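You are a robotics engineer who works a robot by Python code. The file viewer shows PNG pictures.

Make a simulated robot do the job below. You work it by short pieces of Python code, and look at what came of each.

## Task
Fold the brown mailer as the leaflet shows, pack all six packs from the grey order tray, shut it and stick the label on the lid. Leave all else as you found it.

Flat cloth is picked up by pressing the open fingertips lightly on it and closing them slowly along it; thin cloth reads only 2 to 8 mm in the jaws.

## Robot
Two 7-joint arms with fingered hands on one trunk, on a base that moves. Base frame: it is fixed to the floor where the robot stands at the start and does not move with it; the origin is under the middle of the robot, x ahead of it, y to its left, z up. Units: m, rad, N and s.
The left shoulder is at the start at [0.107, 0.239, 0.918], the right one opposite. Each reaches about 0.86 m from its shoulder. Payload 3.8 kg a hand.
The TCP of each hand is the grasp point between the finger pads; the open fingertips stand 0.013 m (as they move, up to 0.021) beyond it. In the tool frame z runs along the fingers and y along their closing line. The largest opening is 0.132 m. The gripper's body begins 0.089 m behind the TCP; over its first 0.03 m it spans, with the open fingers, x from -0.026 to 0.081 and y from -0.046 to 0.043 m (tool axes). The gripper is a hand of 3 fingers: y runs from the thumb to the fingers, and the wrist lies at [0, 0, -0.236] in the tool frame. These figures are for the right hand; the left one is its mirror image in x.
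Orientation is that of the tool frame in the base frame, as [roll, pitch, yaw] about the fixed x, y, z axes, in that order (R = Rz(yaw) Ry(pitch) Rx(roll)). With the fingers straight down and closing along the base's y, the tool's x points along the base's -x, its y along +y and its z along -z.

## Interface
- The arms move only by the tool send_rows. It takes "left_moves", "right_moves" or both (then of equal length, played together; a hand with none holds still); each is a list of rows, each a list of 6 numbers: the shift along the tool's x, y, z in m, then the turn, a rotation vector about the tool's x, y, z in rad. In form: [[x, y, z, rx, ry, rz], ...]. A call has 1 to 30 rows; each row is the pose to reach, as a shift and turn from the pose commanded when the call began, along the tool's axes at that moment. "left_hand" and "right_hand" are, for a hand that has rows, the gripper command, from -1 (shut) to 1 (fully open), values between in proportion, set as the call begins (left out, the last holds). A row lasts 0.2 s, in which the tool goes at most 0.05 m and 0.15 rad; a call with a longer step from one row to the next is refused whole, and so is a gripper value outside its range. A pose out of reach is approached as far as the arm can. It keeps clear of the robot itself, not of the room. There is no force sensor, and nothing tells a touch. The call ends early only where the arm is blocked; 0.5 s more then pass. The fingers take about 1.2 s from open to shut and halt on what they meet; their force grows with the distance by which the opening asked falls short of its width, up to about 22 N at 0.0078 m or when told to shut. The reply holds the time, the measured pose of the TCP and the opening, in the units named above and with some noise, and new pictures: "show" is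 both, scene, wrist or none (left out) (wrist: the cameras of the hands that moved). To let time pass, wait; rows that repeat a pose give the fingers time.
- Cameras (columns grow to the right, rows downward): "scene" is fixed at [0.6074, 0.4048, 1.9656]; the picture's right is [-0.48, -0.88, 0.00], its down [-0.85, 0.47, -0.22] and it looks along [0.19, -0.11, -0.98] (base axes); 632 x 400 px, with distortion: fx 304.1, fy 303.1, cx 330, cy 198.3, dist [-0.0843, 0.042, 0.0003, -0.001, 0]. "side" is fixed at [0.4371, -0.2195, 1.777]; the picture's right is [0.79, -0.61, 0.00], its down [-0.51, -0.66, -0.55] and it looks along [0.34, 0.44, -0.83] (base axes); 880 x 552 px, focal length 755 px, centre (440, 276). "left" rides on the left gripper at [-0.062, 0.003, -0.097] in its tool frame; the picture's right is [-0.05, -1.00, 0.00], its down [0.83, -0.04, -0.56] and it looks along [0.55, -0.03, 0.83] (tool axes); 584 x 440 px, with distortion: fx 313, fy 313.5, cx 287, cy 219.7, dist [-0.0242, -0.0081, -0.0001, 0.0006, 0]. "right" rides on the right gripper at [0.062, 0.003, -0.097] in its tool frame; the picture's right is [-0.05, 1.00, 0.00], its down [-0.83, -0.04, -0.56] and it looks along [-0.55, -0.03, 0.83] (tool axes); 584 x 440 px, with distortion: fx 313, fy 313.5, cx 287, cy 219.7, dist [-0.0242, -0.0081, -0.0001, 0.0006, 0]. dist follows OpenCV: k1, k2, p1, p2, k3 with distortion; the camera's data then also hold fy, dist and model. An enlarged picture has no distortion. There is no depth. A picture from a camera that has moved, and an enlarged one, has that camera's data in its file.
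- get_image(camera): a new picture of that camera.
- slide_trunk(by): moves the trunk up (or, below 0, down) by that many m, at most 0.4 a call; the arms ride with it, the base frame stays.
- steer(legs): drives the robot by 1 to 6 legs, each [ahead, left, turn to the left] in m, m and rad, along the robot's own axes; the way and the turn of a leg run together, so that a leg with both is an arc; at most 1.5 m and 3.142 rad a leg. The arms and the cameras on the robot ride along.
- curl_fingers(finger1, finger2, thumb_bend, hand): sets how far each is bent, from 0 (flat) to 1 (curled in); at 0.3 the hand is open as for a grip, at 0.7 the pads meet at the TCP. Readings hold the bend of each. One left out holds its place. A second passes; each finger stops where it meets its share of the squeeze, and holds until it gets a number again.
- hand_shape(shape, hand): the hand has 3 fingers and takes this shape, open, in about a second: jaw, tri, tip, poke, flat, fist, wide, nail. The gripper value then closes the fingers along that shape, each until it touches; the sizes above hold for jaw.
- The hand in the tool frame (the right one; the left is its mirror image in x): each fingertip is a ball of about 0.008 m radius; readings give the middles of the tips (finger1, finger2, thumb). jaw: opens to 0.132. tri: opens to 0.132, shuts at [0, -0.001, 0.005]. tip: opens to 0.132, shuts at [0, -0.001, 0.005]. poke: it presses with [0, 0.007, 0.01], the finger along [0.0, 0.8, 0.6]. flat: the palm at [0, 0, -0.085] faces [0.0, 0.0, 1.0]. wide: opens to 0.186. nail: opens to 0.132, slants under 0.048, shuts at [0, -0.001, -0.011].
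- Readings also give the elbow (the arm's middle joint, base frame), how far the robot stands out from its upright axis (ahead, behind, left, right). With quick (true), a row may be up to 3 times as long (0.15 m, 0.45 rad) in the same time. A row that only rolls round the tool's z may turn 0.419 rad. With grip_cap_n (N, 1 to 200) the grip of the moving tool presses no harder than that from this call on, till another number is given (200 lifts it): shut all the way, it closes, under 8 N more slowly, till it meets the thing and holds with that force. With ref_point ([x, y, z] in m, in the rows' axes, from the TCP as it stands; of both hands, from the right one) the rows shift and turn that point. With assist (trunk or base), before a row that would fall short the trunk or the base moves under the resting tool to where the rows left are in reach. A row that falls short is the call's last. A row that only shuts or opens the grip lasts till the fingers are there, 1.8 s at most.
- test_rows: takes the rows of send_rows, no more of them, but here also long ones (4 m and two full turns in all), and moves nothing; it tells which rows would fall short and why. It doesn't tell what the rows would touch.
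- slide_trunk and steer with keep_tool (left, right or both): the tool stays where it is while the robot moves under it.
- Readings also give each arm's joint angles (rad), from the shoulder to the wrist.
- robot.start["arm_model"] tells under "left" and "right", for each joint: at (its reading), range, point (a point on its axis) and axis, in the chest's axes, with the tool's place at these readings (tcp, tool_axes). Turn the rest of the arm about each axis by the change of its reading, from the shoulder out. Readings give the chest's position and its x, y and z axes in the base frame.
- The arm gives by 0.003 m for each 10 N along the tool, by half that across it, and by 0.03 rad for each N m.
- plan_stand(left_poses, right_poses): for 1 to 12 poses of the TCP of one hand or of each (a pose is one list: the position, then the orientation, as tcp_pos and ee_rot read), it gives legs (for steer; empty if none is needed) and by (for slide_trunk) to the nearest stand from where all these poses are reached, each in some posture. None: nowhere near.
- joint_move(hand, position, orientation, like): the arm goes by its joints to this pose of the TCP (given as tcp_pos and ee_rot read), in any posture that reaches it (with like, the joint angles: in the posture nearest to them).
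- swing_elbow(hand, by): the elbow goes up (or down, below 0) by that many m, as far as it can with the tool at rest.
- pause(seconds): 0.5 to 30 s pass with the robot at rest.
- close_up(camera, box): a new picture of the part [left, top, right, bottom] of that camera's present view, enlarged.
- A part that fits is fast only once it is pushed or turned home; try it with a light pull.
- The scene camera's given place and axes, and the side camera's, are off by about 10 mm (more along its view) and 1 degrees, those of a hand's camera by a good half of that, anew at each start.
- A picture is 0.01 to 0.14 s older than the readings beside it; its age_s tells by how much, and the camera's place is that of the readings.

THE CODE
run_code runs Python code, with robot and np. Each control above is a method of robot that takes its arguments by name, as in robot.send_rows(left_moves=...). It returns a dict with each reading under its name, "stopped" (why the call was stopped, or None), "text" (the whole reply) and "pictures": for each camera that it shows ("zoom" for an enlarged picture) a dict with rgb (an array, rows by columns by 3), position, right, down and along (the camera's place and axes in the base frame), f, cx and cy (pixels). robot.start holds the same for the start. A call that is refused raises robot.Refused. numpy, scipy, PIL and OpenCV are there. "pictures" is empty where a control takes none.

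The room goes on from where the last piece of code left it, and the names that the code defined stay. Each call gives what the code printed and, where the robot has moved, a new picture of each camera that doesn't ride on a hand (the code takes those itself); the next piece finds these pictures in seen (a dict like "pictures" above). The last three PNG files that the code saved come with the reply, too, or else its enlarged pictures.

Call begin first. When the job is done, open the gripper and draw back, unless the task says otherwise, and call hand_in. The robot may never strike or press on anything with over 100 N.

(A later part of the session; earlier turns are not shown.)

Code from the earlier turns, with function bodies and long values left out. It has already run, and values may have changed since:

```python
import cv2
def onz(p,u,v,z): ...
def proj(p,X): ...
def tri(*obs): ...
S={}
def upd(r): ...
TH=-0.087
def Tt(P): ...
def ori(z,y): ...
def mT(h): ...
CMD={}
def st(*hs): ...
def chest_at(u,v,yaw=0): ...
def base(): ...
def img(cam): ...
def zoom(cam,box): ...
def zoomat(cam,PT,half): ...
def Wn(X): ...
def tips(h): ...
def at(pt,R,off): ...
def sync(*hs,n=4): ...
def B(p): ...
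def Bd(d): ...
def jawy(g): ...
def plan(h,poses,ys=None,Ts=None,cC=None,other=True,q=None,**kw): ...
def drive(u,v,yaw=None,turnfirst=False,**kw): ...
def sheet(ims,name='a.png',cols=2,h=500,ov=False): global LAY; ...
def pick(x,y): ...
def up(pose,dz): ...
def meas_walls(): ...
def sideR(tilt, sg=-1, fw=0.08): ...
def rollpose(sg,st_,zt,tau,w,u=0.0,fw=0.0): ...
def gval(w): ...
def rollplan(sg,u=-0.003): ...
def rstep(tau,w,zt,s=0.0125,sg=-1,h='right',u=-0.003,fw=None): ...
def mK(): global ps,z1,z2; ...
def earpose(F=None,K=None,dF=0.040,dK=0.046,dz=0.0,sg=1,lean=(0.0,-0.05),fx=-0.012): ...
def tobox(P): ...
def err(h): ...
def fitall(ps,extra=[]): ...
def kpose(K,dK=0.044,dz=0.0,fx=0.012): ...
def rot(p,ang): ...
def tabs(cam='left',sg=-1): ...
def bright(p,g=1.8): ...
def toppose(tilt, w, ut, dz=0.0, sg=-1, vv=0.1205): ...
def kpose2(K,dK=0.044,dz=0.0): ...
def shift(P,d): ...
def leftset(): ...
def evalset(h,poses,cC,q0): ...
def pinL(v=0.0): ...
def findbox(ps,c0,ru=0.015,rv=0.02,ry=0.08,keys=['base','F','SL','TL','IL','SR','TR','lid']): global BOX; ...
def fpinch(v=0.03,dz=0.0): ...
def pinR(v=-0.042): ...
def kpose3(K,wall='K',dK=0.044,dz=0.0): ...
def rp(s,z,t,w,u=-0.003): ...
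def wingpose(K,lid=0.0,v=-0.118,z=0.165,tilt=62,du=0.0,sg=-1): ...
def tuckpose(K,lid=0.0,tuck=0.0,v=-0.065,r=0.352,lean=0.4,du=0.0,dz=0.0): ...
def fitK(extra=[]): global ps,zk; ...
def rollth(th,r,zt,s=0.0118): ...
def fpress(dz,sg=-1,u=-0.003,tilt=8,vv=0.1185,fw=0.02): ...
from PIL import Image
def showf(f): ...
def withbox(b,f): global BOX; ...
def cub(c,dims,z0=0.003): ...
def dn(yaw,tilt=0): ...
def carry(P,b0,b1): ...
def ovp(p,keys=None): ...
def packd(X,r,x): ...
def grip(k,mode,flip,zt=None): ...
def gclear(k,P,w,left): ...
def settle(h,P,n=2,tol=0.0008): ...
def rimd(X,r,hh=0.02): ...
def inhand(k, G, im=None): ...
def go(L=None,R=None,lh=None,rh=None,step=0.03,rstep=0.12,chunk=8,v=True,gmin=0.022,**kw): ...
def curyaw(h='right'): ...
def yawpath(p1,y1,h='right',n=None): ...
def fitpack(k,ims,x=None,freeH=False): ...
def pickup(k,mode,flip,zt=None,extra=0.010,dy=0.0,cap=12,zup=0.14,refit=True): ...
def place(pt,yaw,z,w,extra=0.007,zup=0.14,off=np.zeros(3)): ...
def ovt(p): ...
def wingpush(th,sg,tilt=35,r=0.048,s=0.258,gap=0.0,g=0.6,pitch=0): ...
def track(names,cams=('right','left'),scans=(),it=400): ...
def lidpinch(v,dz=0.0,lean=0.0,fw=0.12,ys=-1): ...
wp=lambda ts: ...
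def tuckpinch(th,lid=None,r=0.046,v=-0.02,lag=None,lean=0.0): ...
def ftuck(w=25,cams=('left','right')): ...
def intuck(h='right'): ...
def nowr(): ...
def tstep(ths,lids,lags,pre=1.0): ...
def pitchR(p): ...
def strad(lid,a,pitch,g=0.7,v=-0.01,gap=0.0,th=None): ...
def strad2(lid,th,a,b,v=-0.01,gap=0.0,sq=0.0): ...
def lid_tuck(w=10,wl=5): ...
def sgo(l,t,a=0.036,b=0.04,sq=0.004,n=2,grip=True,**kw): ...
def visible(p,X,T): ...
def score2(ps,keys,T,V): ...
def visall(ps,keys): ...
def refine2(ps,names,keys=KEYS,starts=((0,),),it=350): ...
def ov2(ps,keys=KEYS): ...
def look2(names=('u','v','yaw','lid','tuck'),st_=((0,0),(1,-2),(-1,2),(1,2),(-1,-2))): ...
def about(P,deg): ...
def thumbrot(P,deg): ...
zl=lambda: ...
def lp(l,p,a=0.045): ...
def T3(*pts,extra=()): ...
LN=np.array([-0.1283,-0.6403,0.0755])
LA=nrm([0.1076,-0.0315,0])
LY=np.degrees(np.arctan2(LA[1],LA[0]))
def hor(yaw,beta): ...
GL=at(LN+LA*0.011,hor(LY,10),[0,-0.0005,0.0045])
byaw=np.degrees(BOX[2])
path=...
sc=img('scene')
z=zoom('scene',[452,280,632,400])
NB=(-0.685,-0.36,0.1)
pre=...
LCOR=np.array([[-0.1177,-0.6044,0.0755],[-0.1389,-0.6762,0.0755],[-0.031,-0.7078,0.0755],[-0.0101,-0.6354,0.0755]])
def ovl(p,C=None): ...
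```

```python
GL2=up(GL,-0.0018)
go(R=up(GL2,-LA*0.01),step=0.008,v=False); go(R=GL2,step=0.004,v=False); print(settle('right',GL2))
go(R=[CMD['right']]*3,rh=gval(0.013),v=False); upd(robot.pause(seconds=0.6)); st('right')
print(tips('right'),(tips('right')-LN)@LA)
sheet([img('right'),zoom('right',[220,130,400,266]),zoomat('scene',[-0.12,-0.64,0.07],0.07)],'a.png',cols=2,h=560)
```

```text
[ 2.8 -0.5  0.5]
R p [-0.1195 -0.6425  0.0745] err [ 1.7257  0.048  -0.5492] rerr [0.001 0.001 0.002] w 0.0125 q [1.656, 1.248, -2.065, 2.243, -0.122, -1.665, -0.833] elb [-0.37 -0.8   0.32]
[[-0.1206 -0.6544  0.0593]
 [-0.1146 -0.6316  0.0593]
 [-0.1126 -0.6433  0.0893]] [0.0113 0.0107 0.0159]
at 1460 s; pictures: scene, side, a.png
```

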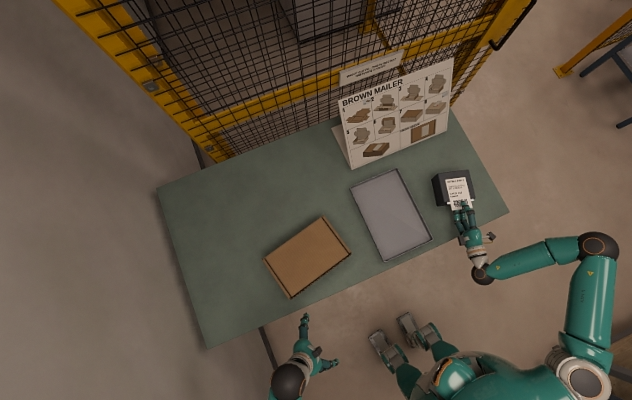

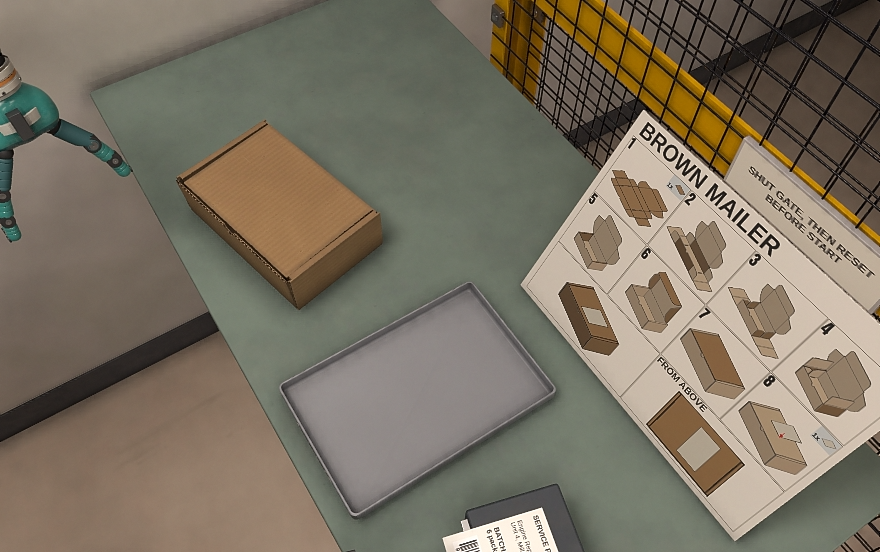

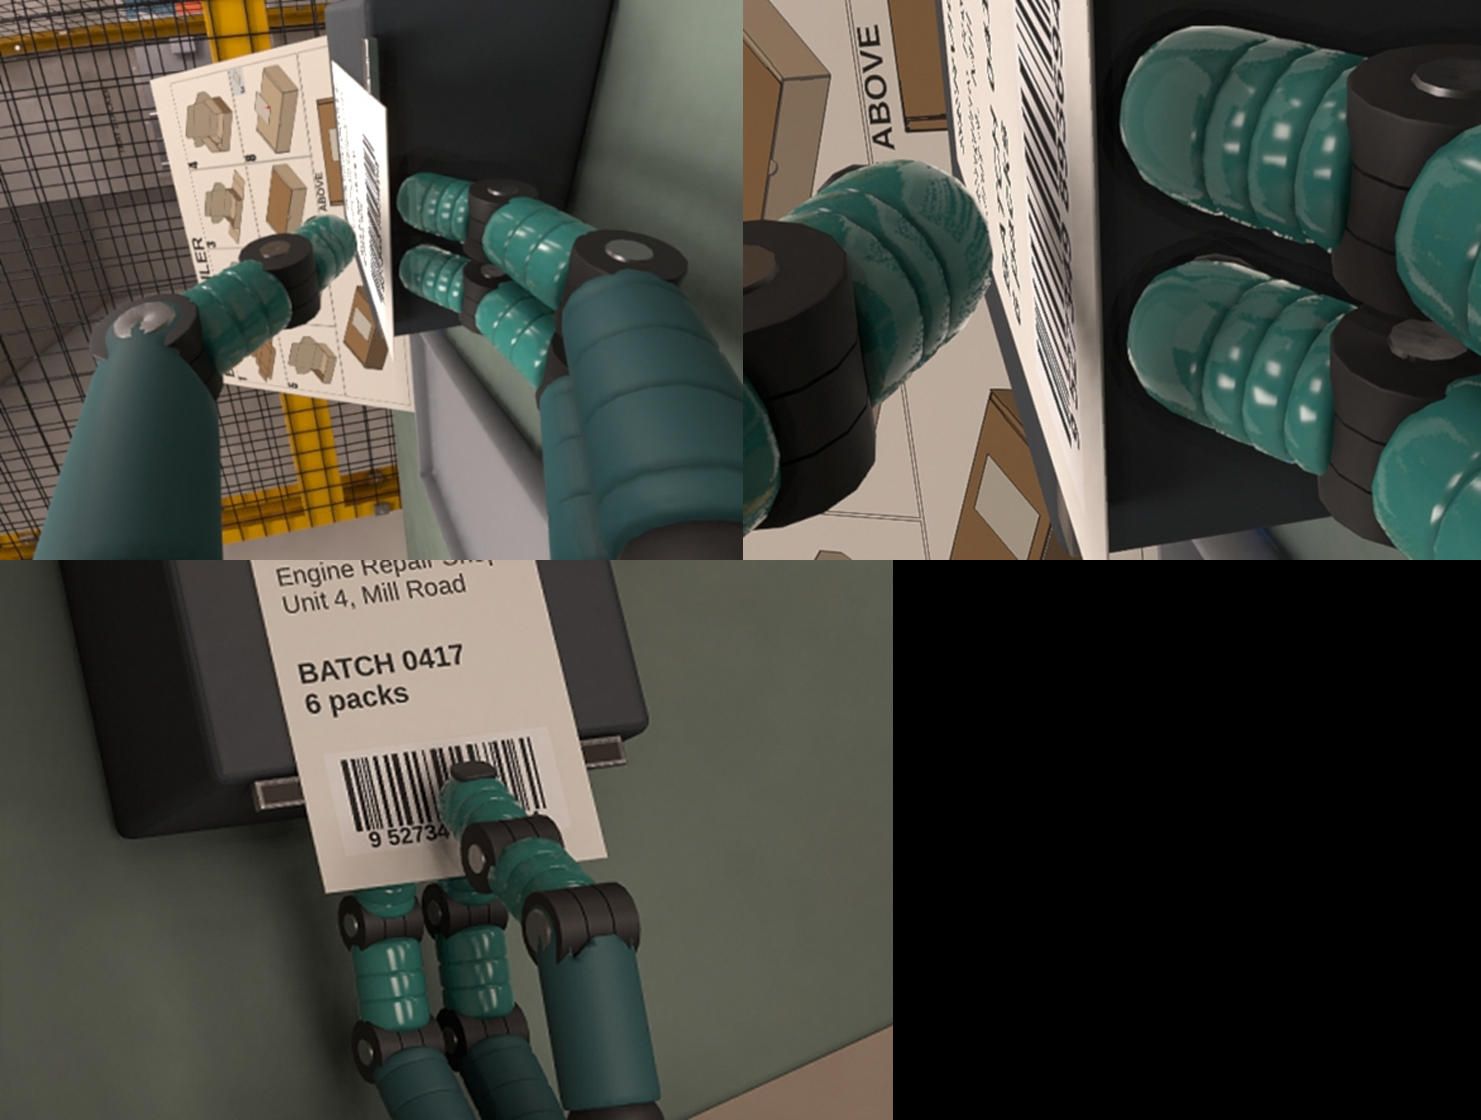

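```python
zs=lambda:bright(zoomat('scene',[-0.07,-0.655,0.07],0.11),1.4)
s0=zs()
go(R=[up(CMD['right'],-0.0005)]*4,rh=-1,grip_cap_n=12,v=False); upd(robot.pause(seconds=0.6)); print(S['right_width'],S['right_fingertips']); r0=img('right')
c=CMD['right']; go(R=[up(c,-LA*0.003+[0,0,0.002]),up(c,-LA*0.006+[0,0,0.005]),up(c,-LA*0.009+[0,0,0.008])],step=0.003); upd(robot.pause(seconds=0.5))
sheet([s0,zs(),r0,img('right')],'a.png',cols=2,h=560)
```

```text
0.0 [[0.0121, 0.0064, 0.0049], [-0.0117, 0.0071, 0.005], [0.0005, -0.0072, 0.0029]]
R p [-0.1293 -0.6388  0.0817] err [ 0.6077  1.1856 -0.8492] rerr [0.001 0.001 0.002] w 0.0 q [1.665, 1.26, -2.061, 2.285, -0.119, -1.693, -0.845] elb [-0.37 -0.8   0.32]
at 1464 s; pictures: scene, side, a.png
```

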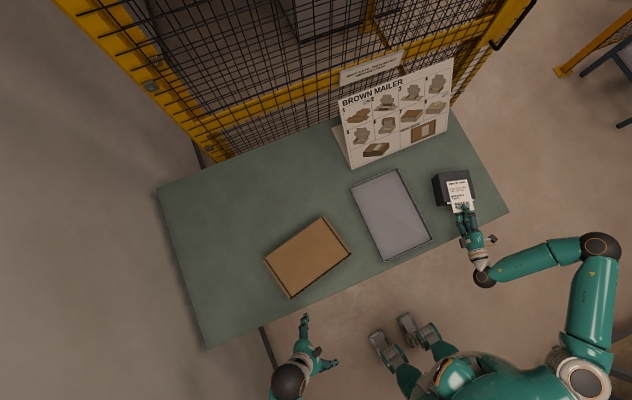

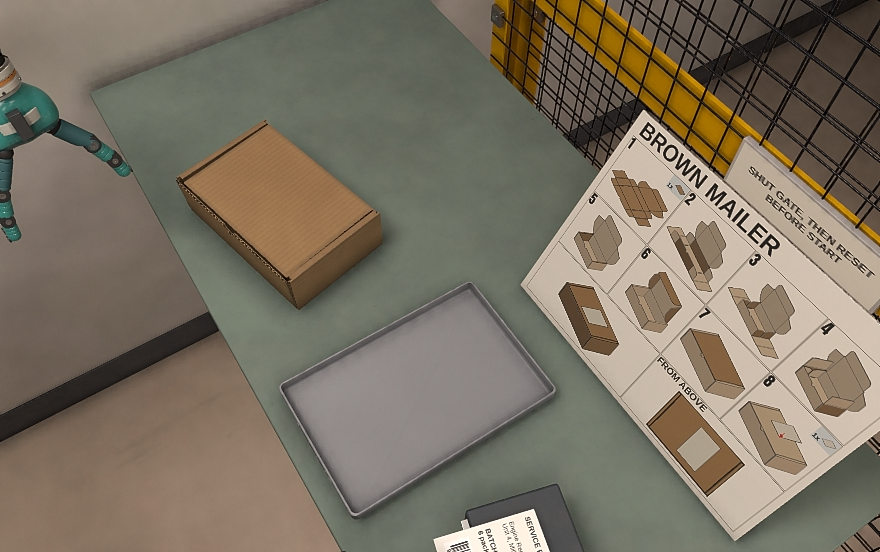

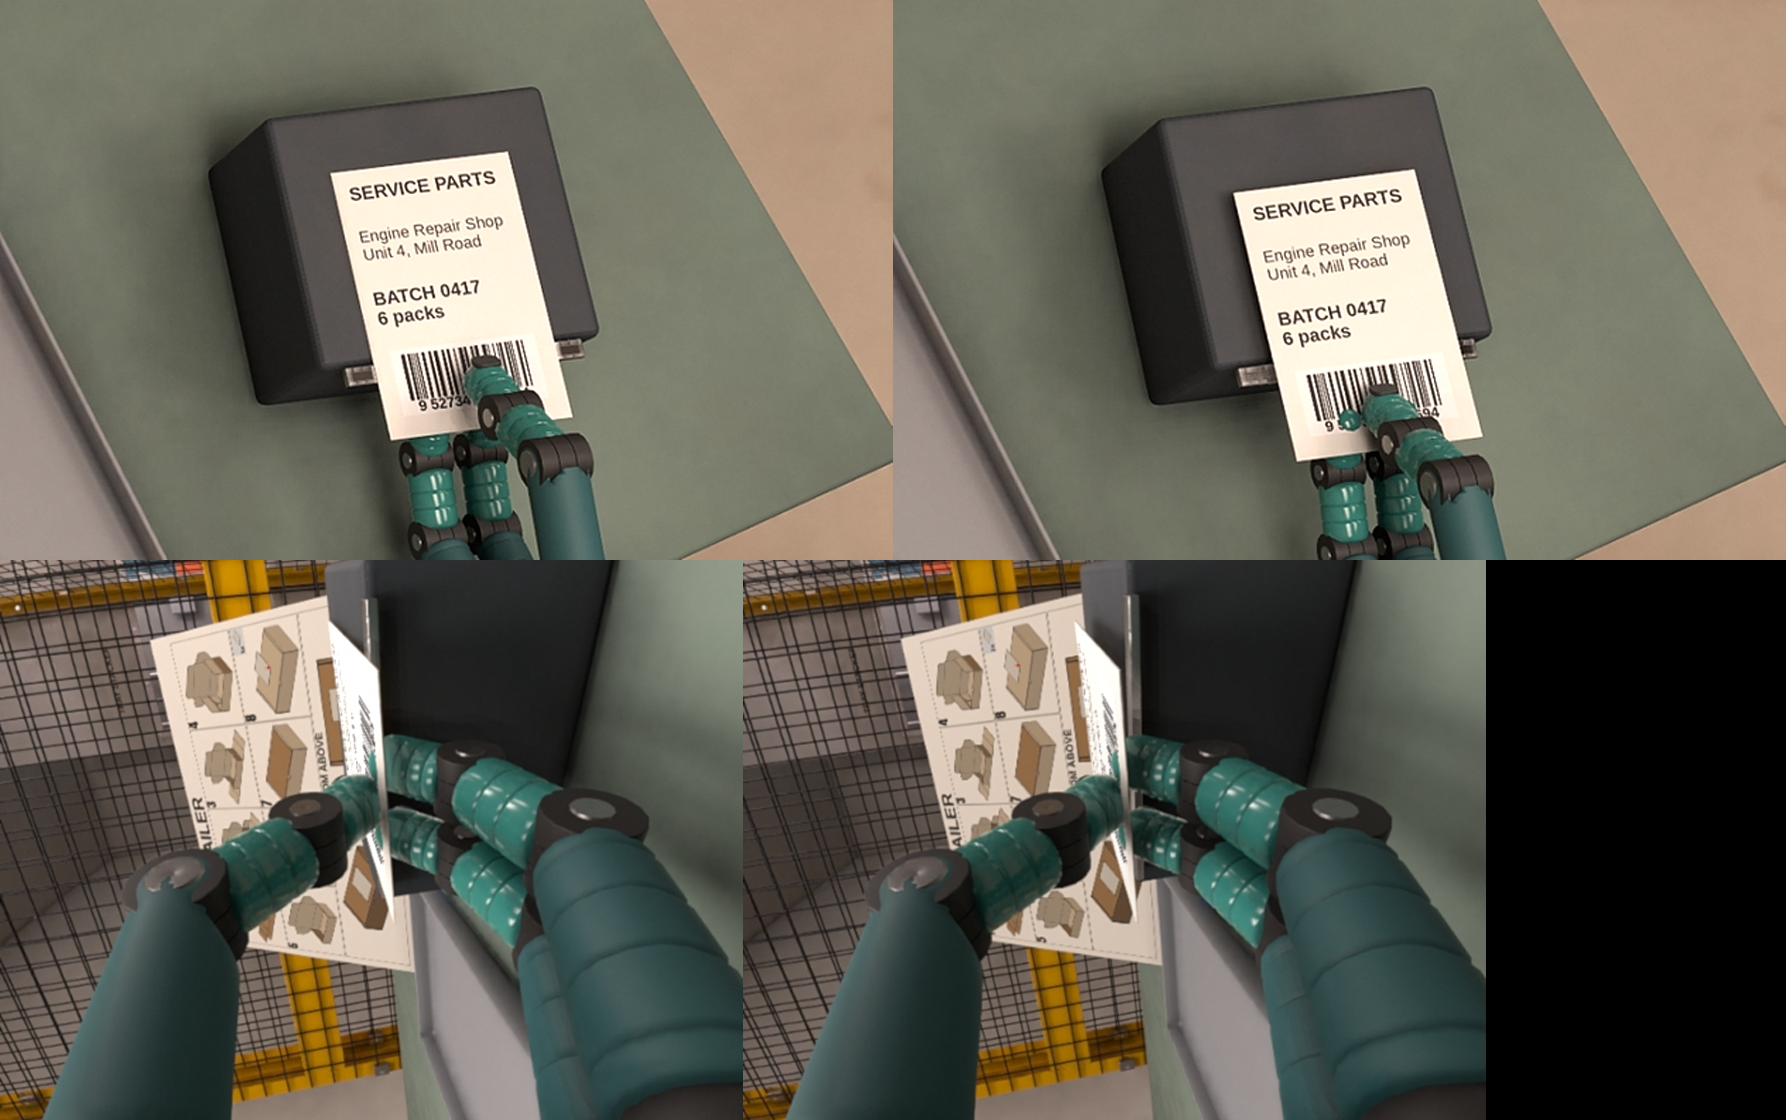

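```python
c=CMD['right']; go(R=[up(c,[0,0,0.02]),up(c,[0.01,0,0.07])],step=0.012,v=False)
NB=(-0.62,-0.29,0.19)
HOV=at(B([-0.044,-0.02,0.15]),hor(byaw,28),[0,0,0.0045])
P0=carry(HOV,np.array(NB),base())
way=[(np.array([-0.11,-0.45,0.16]),hor(0,18)),P0]
q=plan('right',way,ys=jawy(-1),th=0.03)
plan('right',[HOV,up(HOV,-0.045)],ys=jawy(-1),cC=chest_at(*NB),q=q,other=False)
print('left after',carry(CMD['left'],base(),np.array(NB))[0])
go(R=way,step=0.02,rstep=0.06)
sheet([img('right'),zoomat('scene',mT('right')[0]+[0.04,0,0],0.15)],'a.png',cols=2,h=560)
```

```text
0 [-0.11 -0.45  0.16] q [ 2.   1.  -1.8  2.3  0.3 -1.5 -1.1]  el [-0.33 -0.71  0.38] {}
1 [-0.153 -0.226  0.152] q [ 2.   0.5 -1.6  1.9  0.7 -1.5 -1.2]  el [-0.3  -0.53  0.36] {}
0 [-0.1   -0.114  0.152] q [ 2.   0.5 -1.6  1.9  0.7 -1.5 -1.2]  el [-0.22 -0.43  0.36] {}
1 [-0.1   -0.114  0.107] q [ 2.   0.4 -1.7  1.8  0.6 -1.5 -1.1]  el [-0.22 -0.42  0.34] {'fM>F': 7}
left after [-0.2602  0.0735  0.1698]
R p [-0.1549 -0.2235  0.1535] err [-1.762   2.332   1.3874] rerr [-0.004 -0.004  0.001] w 0.0 q [2.03, 0.443, -1.621, 1.857, 0.668, -1.55, -1.173] elb [-0.3  -0.52  0.36]
at 1471 s; pictures: scene, side, a.png
```

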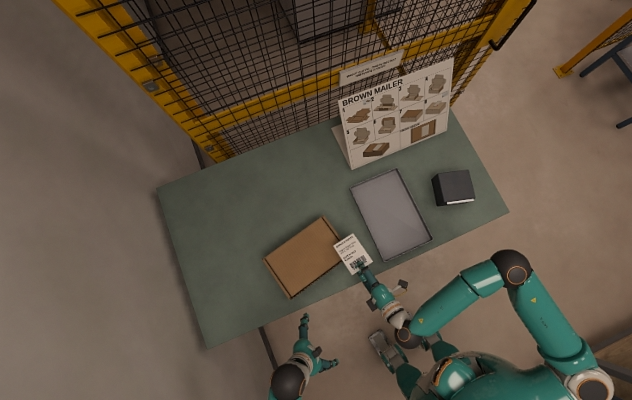

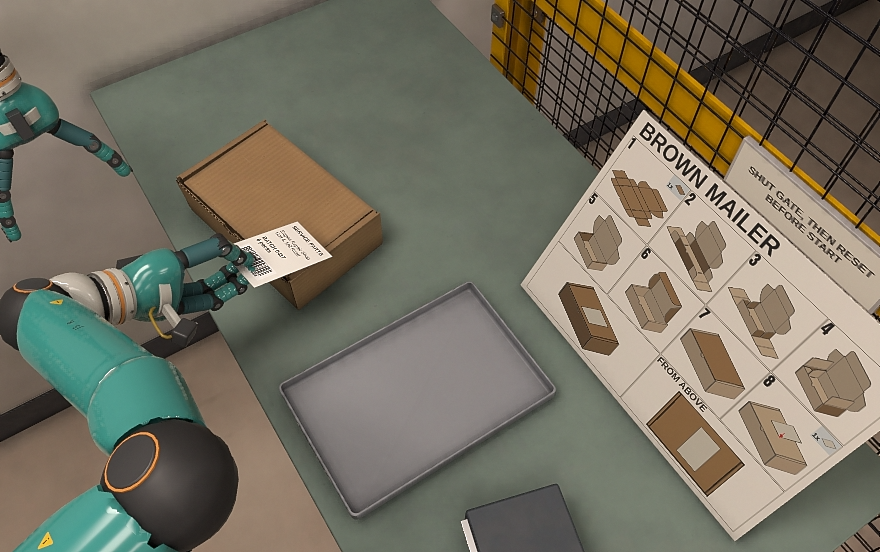

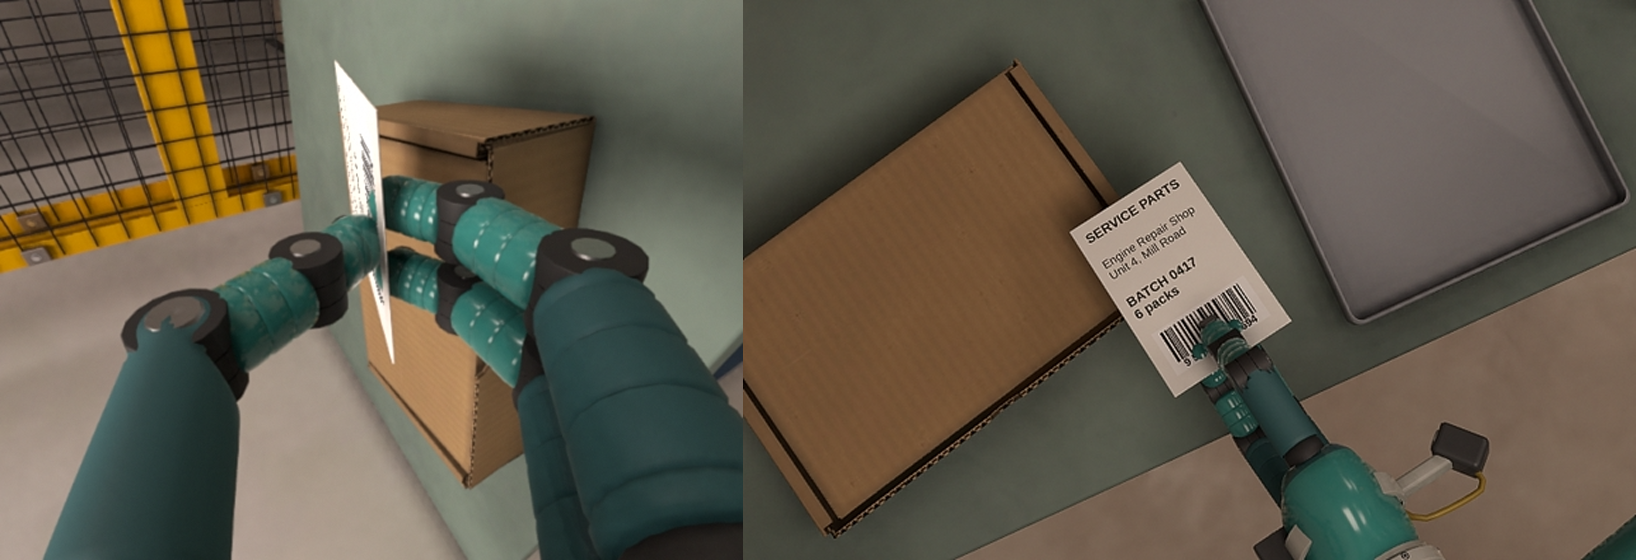

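```python
r=drive(*NB); sync(n=2)
Lc3=(B([0.0,0.17,0.12]),ori(Bd([0.15,-np.sin(0.45),-np.cos(0.45)]),Bd([-1,0,0])))
plan('left',[(B([-0.08,0.19,0.16]),Lc3[1]),Lc3],ys=jawy(1),th=0.02)
go(L=[(B([-0.08,0.19,0.16]),Lc3[1]),Lc3]); go(R=HOV,step=0.01); upd(robot.pause(seconds=0.5))
cc=B([0,-0.02,0.11]); LP=[zoomat('side',cc,0.14),zoomat('scene',cc,0.15),zoomat('left',cc,0.12),img('right')]
sheet(LP,'a.png',cols=2,h=600)
```

```text
stopped None base [-0.619  -0.2862  0.182 ] [0.561, 0.28, 0.597, 0.302]
L p [-0.26    0.0735  0.1705] err [0. 0. 0.] rerr [-0.  0.  0.] w 0.1316 q [1.312, 1.566, -0.761, 1.908, 2.004, -1.552, -2.384] elb [-0.54  0.27  0.33]
R p [-0.1026 -0.1124  0.1524] err [0. 0. 0.] rerr [-0. -0.  0.] w 0.0 q [2.028, 0.445, -1.623, 1.857, 0.665, -1.546, -1.173] elb [-0.23 -0.43  0.36]
0 [-0.177  0.084  0.16 ] q [ 1.3  1.5 -0.8  1.7  1.9 -1.4 -2.5]  el [-0.51  0.26  0.31] {}
1 [-0.095  0.082  0.12 ] q [ 1.4  1.2 -0.9  1.4  1.8 -1.4 -2.6]  el [-0.44  0.22  0.28] {}
L p [-0.095   0.082   0.1195] err [-0.4156 -0.1083 -0.5   ] rerr [ 0.     0.003 -0.004] w 0.1316 q [1.361, 1.185, -0.834, 1.363, 1.803, -1.41, -2.611] elb [-0.44  0.22  0.28]
R p [-0.0995 -0.1137  0.1533] err [0.2234 0.1541 1.1874] rerr [-0.004 -0.005  0.002] w 0.0 q [2.025, 0.449, -1.625, 1.854, 0.663, -1.539, -1.176] elb [-0.23 -0.43  0.37]
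at 1477 s; pictures: scene, side, a.png
```

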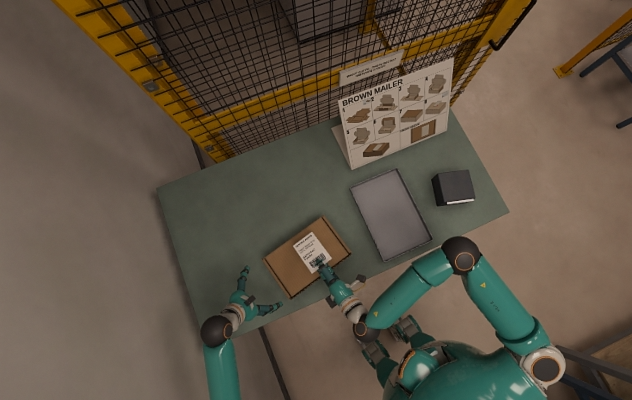

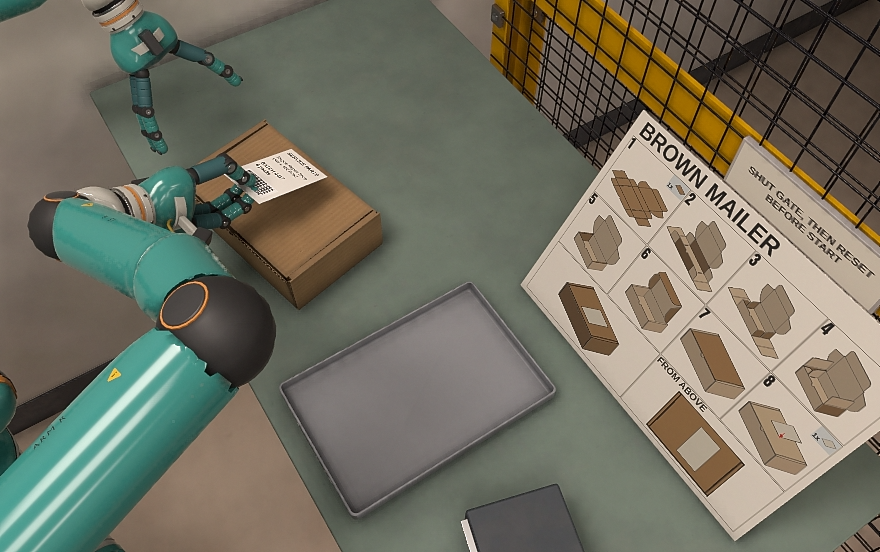

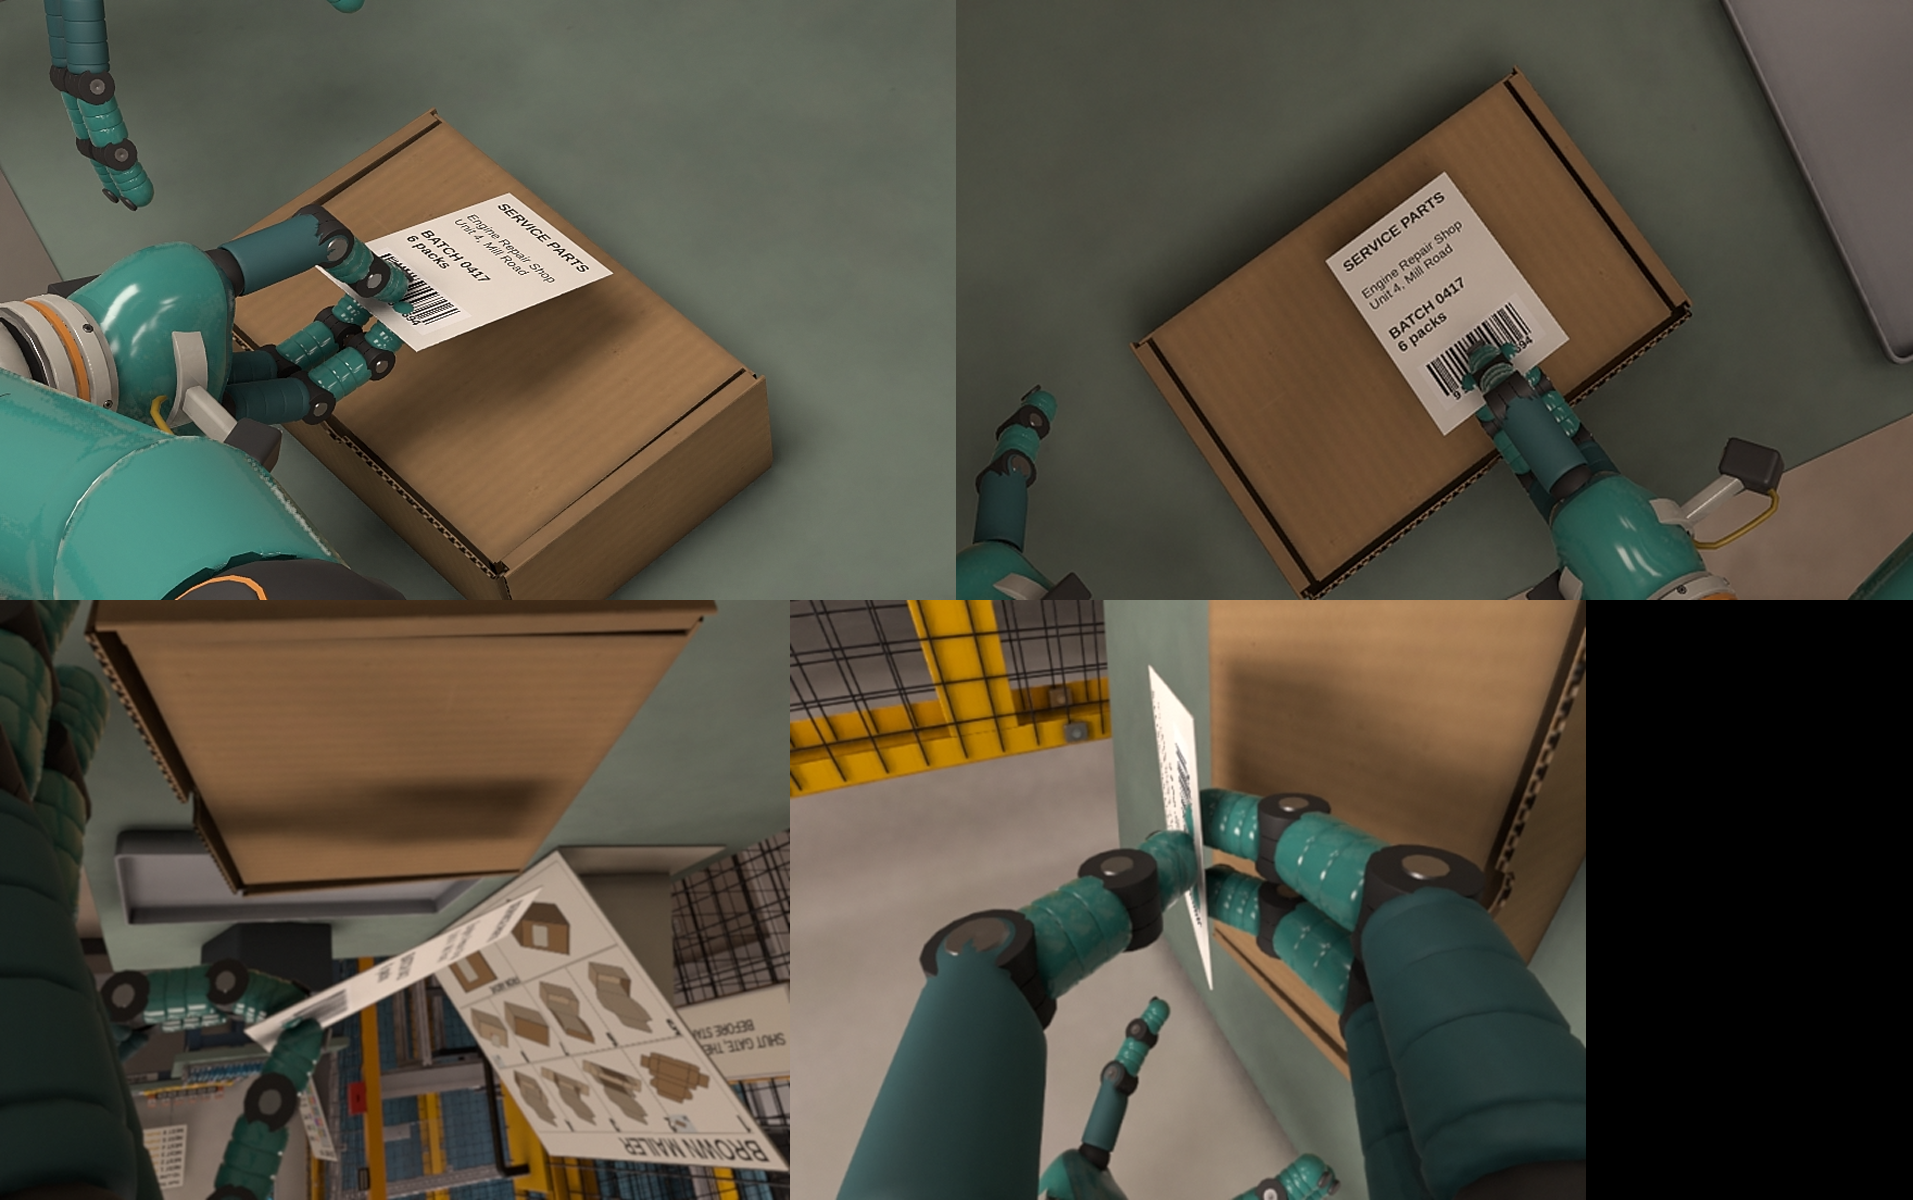

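```python
obsL={'farL':[(510,193),(1326,261)],'farR':[(613,273),(1445,172),(546,885),(1149,665)],'nearR':[(416,351),(1569,340),(1193,717)],'nearL':[(316,266),(1445,435),(1212,991)]}
LCn={}
for k,pts in obsL.items():
    X,res=tri(*[pick(*p) for p in pts]); LCn[k]=Tt(X); print(k,np.round(Tt(X),4),res)
cor={k:Tt(tri(*[pick(*p) for p in pts])[0]) for k,pts in {'BL':[(434,109),(1131,347)],'BR':[(766,377),(1518,65)],'FR':[(507,577),(1692,305)]}.items()}
refine2(LP[:3],['u','v','yaw','lid'],keys=['SL','SR','TL','TR','lid','F'],it=300)
for k in LCn: print(k,np.round(tobox(LCn[k])[0],4))
for k in cor: print(k,np.round(tobox(cor[k])[0],4))
print(tobox(tips('right')))
```

```text
farL [-0.0125 -0.0573  0.1176] [0.0002, 0.0002]
farR [ 0.0137 -0.123   0.1074] [0.006, 0.0108, 0.013, 0.0067]
nearR [-0.0998 -0.1531  0.1568] [0.0005, 0.0007, 0.0008]
nearL [-0.1168 -0.0809  0.154 ] [0.002, 0.0001, 0.0021]
{'u': -0.0559, 'v': -0.083, 'yaw': 0.2214, 'lid': 89.0001} 109.0
farL [0.0479 0.0155 0.1176]
farR [ 0.059  -0.0544  0.1074]
nearR [-0.0582 -0.0588  0.1568]
nearL [-0.059   0.0153  0.154 ]
BL [0.0782 0.1259 0.0732]
BR [ 0.0781 -0.1276  0.0753]
FR [-0.0807 -0.126   0.0737]
[[-0.0479 -0.0326  0.1454]
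 [-0.0481 -0.0088  0.1446]
 [-0.0432 -0.0209  0.1577]]
at 1477 s; pictures: none, as the robot has not moved
```

```python
X,res=tri(*[pick(*p) for p in [(613,273),(1445,172),(1149,665)]]); LCn['farR']=Tt(X); print(tobox(Tt(X)),res)
m=mT('right'); Lt=np.array([m[1].T@(LCn[k]-m[0]) for k in ('nearL','nearR','farR','farL')]); print(np.round(Lt,4))
def lab_now(): m=mT('right'); return m[0]+Lt@m[1].T
fe=tobox(lab_now()[2:].mean(0))[0]; print(fe)
d=np.array([0.0565,-0.020,0.0755+0.006])-fe
tg=shift((m[0],CMD['right'][1]),d)
go(R=[up(tg,0.02),tg],step=0.008); print(settle('right',tg)); upd(robot.pause(seconds=0.5))
print(np.round(tobox(lab_now()),4))
cc=B([0.02,-0.02,0.085]); LP=[zoomat('side',cc,0.09),zoomat('left',cc,0.07)]
sheet([ovl(p,lab_now()) for p in LP],'a.png',cols=2,h=600)
```

```text
[[ 0.0486 -0.0589  0.119 ]] [0.0004, 0.001, 0.001]
[[-0.0358  0.0038 -0.009 ]
 [ 0.0383  0.0013 -0.0095]
 [ 0.0384 -0.0151  0.1026]
 [-0.036  -0.0139  0.1026]]
[ 0.0483 -0.0217  0.1183]
R p [-0.09   -0.1094  0.1172] err [1.7184 0.8491 0.6918] rerr [0.001 0.002 0.004] w 0.0 q [1.963, 0.414, -1.667, 1.799, 0.599, -1.503, -1.152] elb [-0.22 -0.42  0.34]
[-0.   1.1  0.6]
[[-0.0505  0.0181  0.1181]
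 [-0.0498 -0.0561  0.1206]
 [ 0.0568 -0.056   0.0819]
 [ 0.0561  0.0183  0.0809]]
at 1481 s; pictures: scene, side, a.png
```

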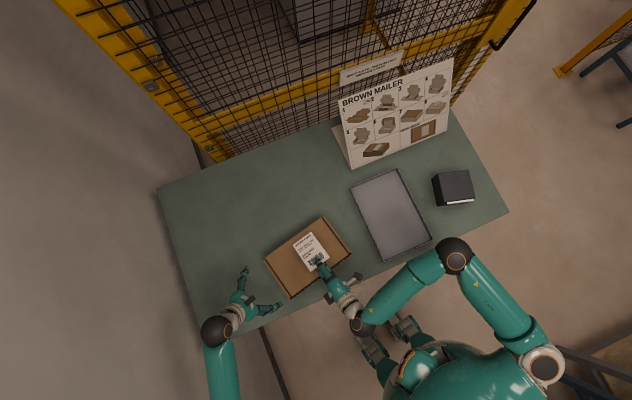

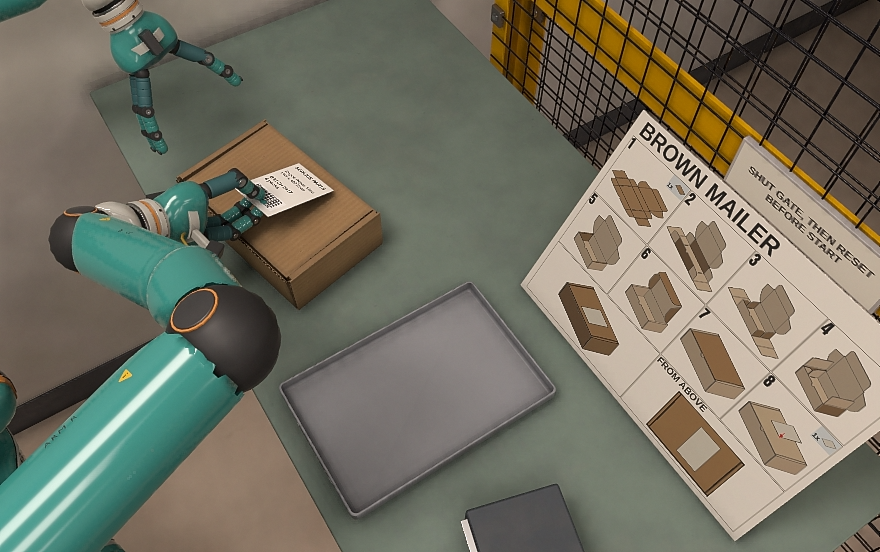

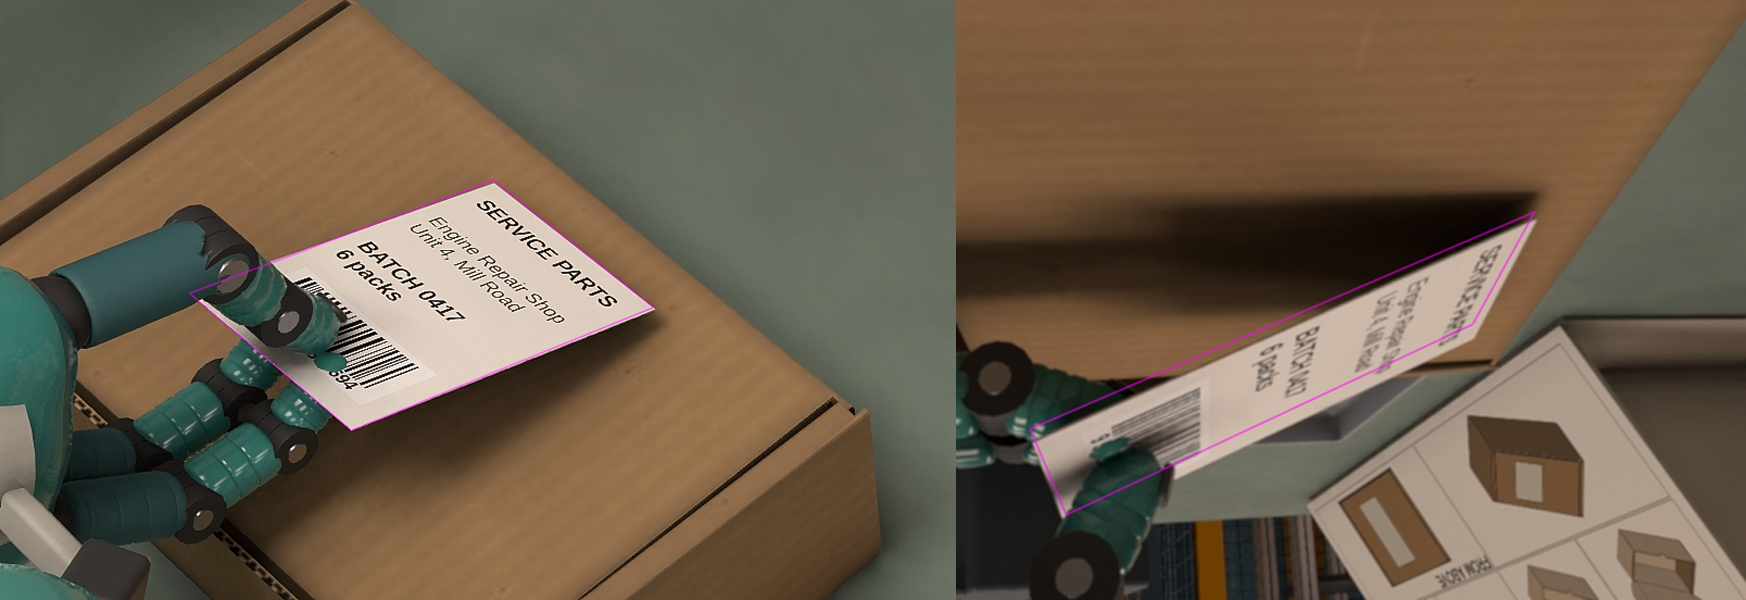

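```python
go(R=up(CMD['right'],-0.0062),step=0.002); upd(robot.pause(seconds=0.5)); C0=lab_now()
pics=lambda:[zoomat('side',B([0.0,-0.02,0.085]),0.09),zoomat('left',B([0.0,-0.02,0.085]),0.08)]
a_=pics()
go(R=[CMD['right']]*3,rh=gval(0.007),grip_cap_n=200,v=False); upd(robot.pause(seconds=0.6)); print(S['right_width'],tobox(tips('right'))); b_=pics()
go(R=shift(CMD['right'],[-0.006,0,0]),step=0.003); upd(robot.pause(seconds=0.5)); c_=pics()
sheet([ovl(p,C0) for p in a_+b_+c_],'a.png',cols=2,h=440)
```

```text
R p [-0.0934 -0.1114  0.1112] err [-0.2191 -0.9423  0.5169] rerr [-0.001  0.004  0.001] w 0.0 q [1.955, 0.408, -1.674, 1.806, 0.588, -1.511, -1.14] elb [-0.22 -0.42  0.33]
0.0055 [[-0.0435 -0.0313  0.0994]
 [-0.0435 -0.0069  0.0991]
 [-0.0338 -0.019   0.1196]]
R p [-0.0981 -0.1121  0.1107] err [ 0.87   -0.2411  0.0169] rerr [0.001 0.005 0.001] w 0.0055 q [1.955, 0.407, -1.672, 1.82, 0.59, -1.524, -1.131] elb [-0.22 -0.42  0.33]
at 1486 s; pictures: scene, side, a.png
```

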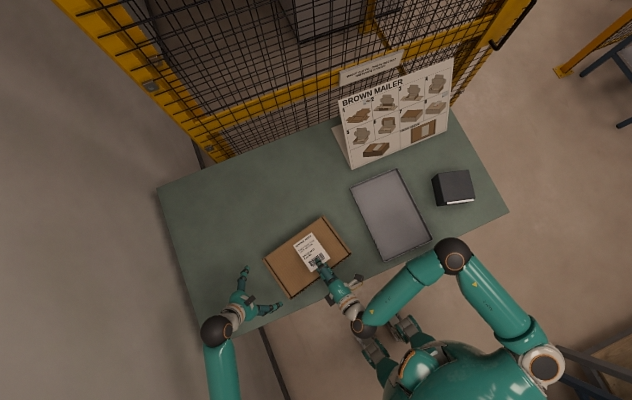

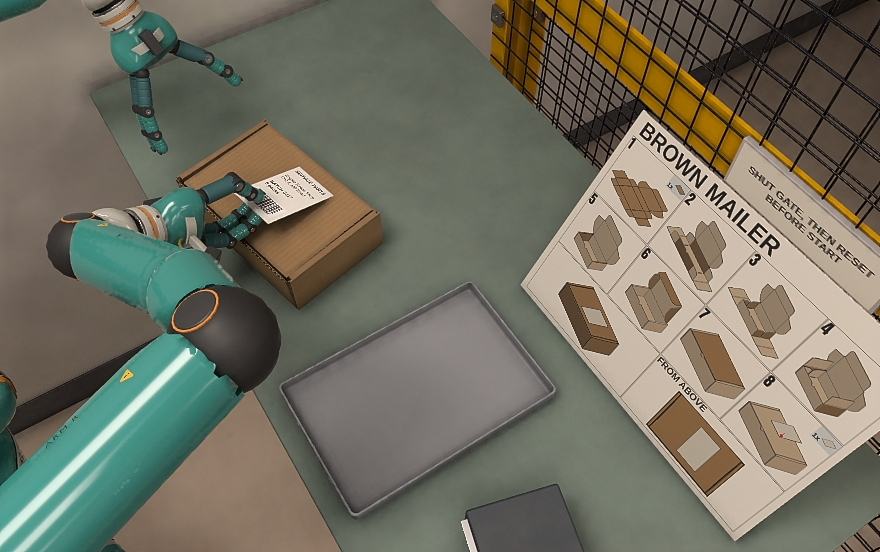

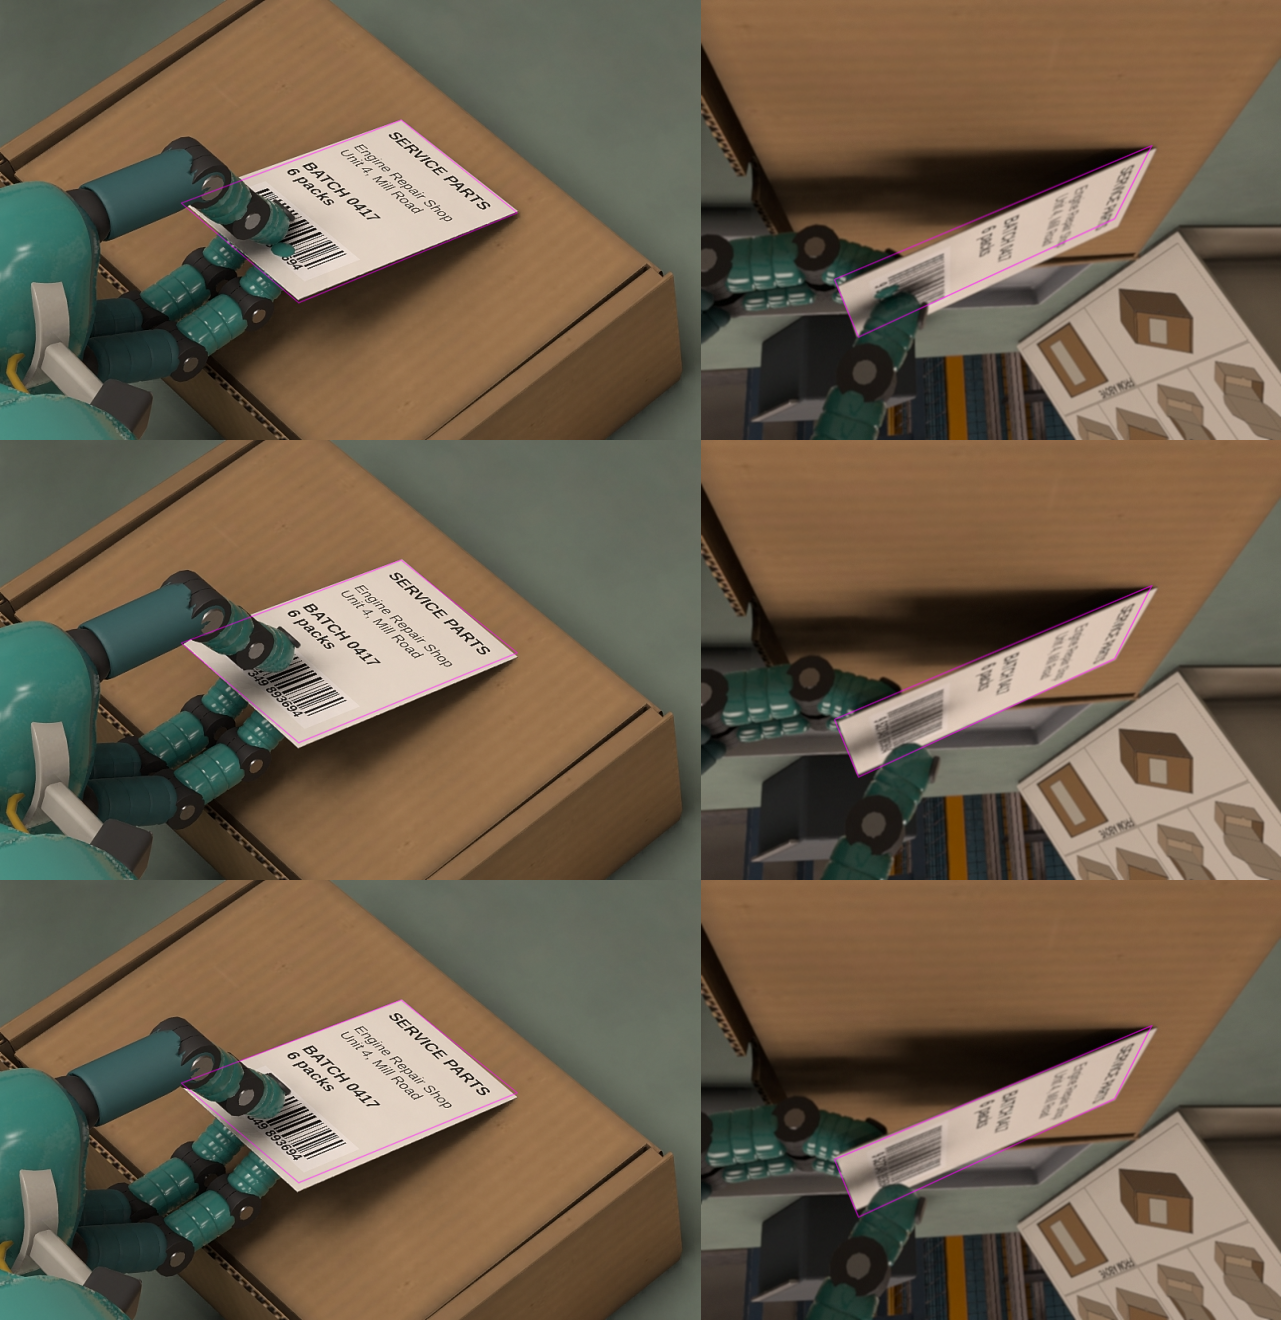

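```python
go(R=shift(CMD['right'],[-0.012,0,-0.001]),step=0.002,v=False); a_=pics()
go(R=shift(CMD['right'],[-0.016,0,0]),step=0.002,v=False); upd(robot.pause(seconds=0.5))
go(R=shift(CMD['right'],[-0.02,0,0.04]),step=0.01); upd(robot.pause(seconds=0.5))
TG=np.array([B([u_,v_,0.0755]) for u_,v_ in((-0.057,0.0178),(-0.057,-0.0578),(0.057,-0.0578),(0.057,0.0178))])
b_=pics()+[zoomat('scene',B([0,0,0.075]),0.13)]
sheet([ovl(p,TG) for p in [a_[1]]+b_],'a.png',cols=2,h=560)
```

```text
R p [-0.1454 -0.1223  0.1501] err [0.4101 0.0515 0.4169] rerr [-0.001  0.004  0.001] w 0.0055 q [2.019, 0.424, -1.593, 1.984, 0.677, -1.674, -1.1] elb [-0.23 -0.42  0.36]
at 1492 s; pictures: scene, side, a.png
```

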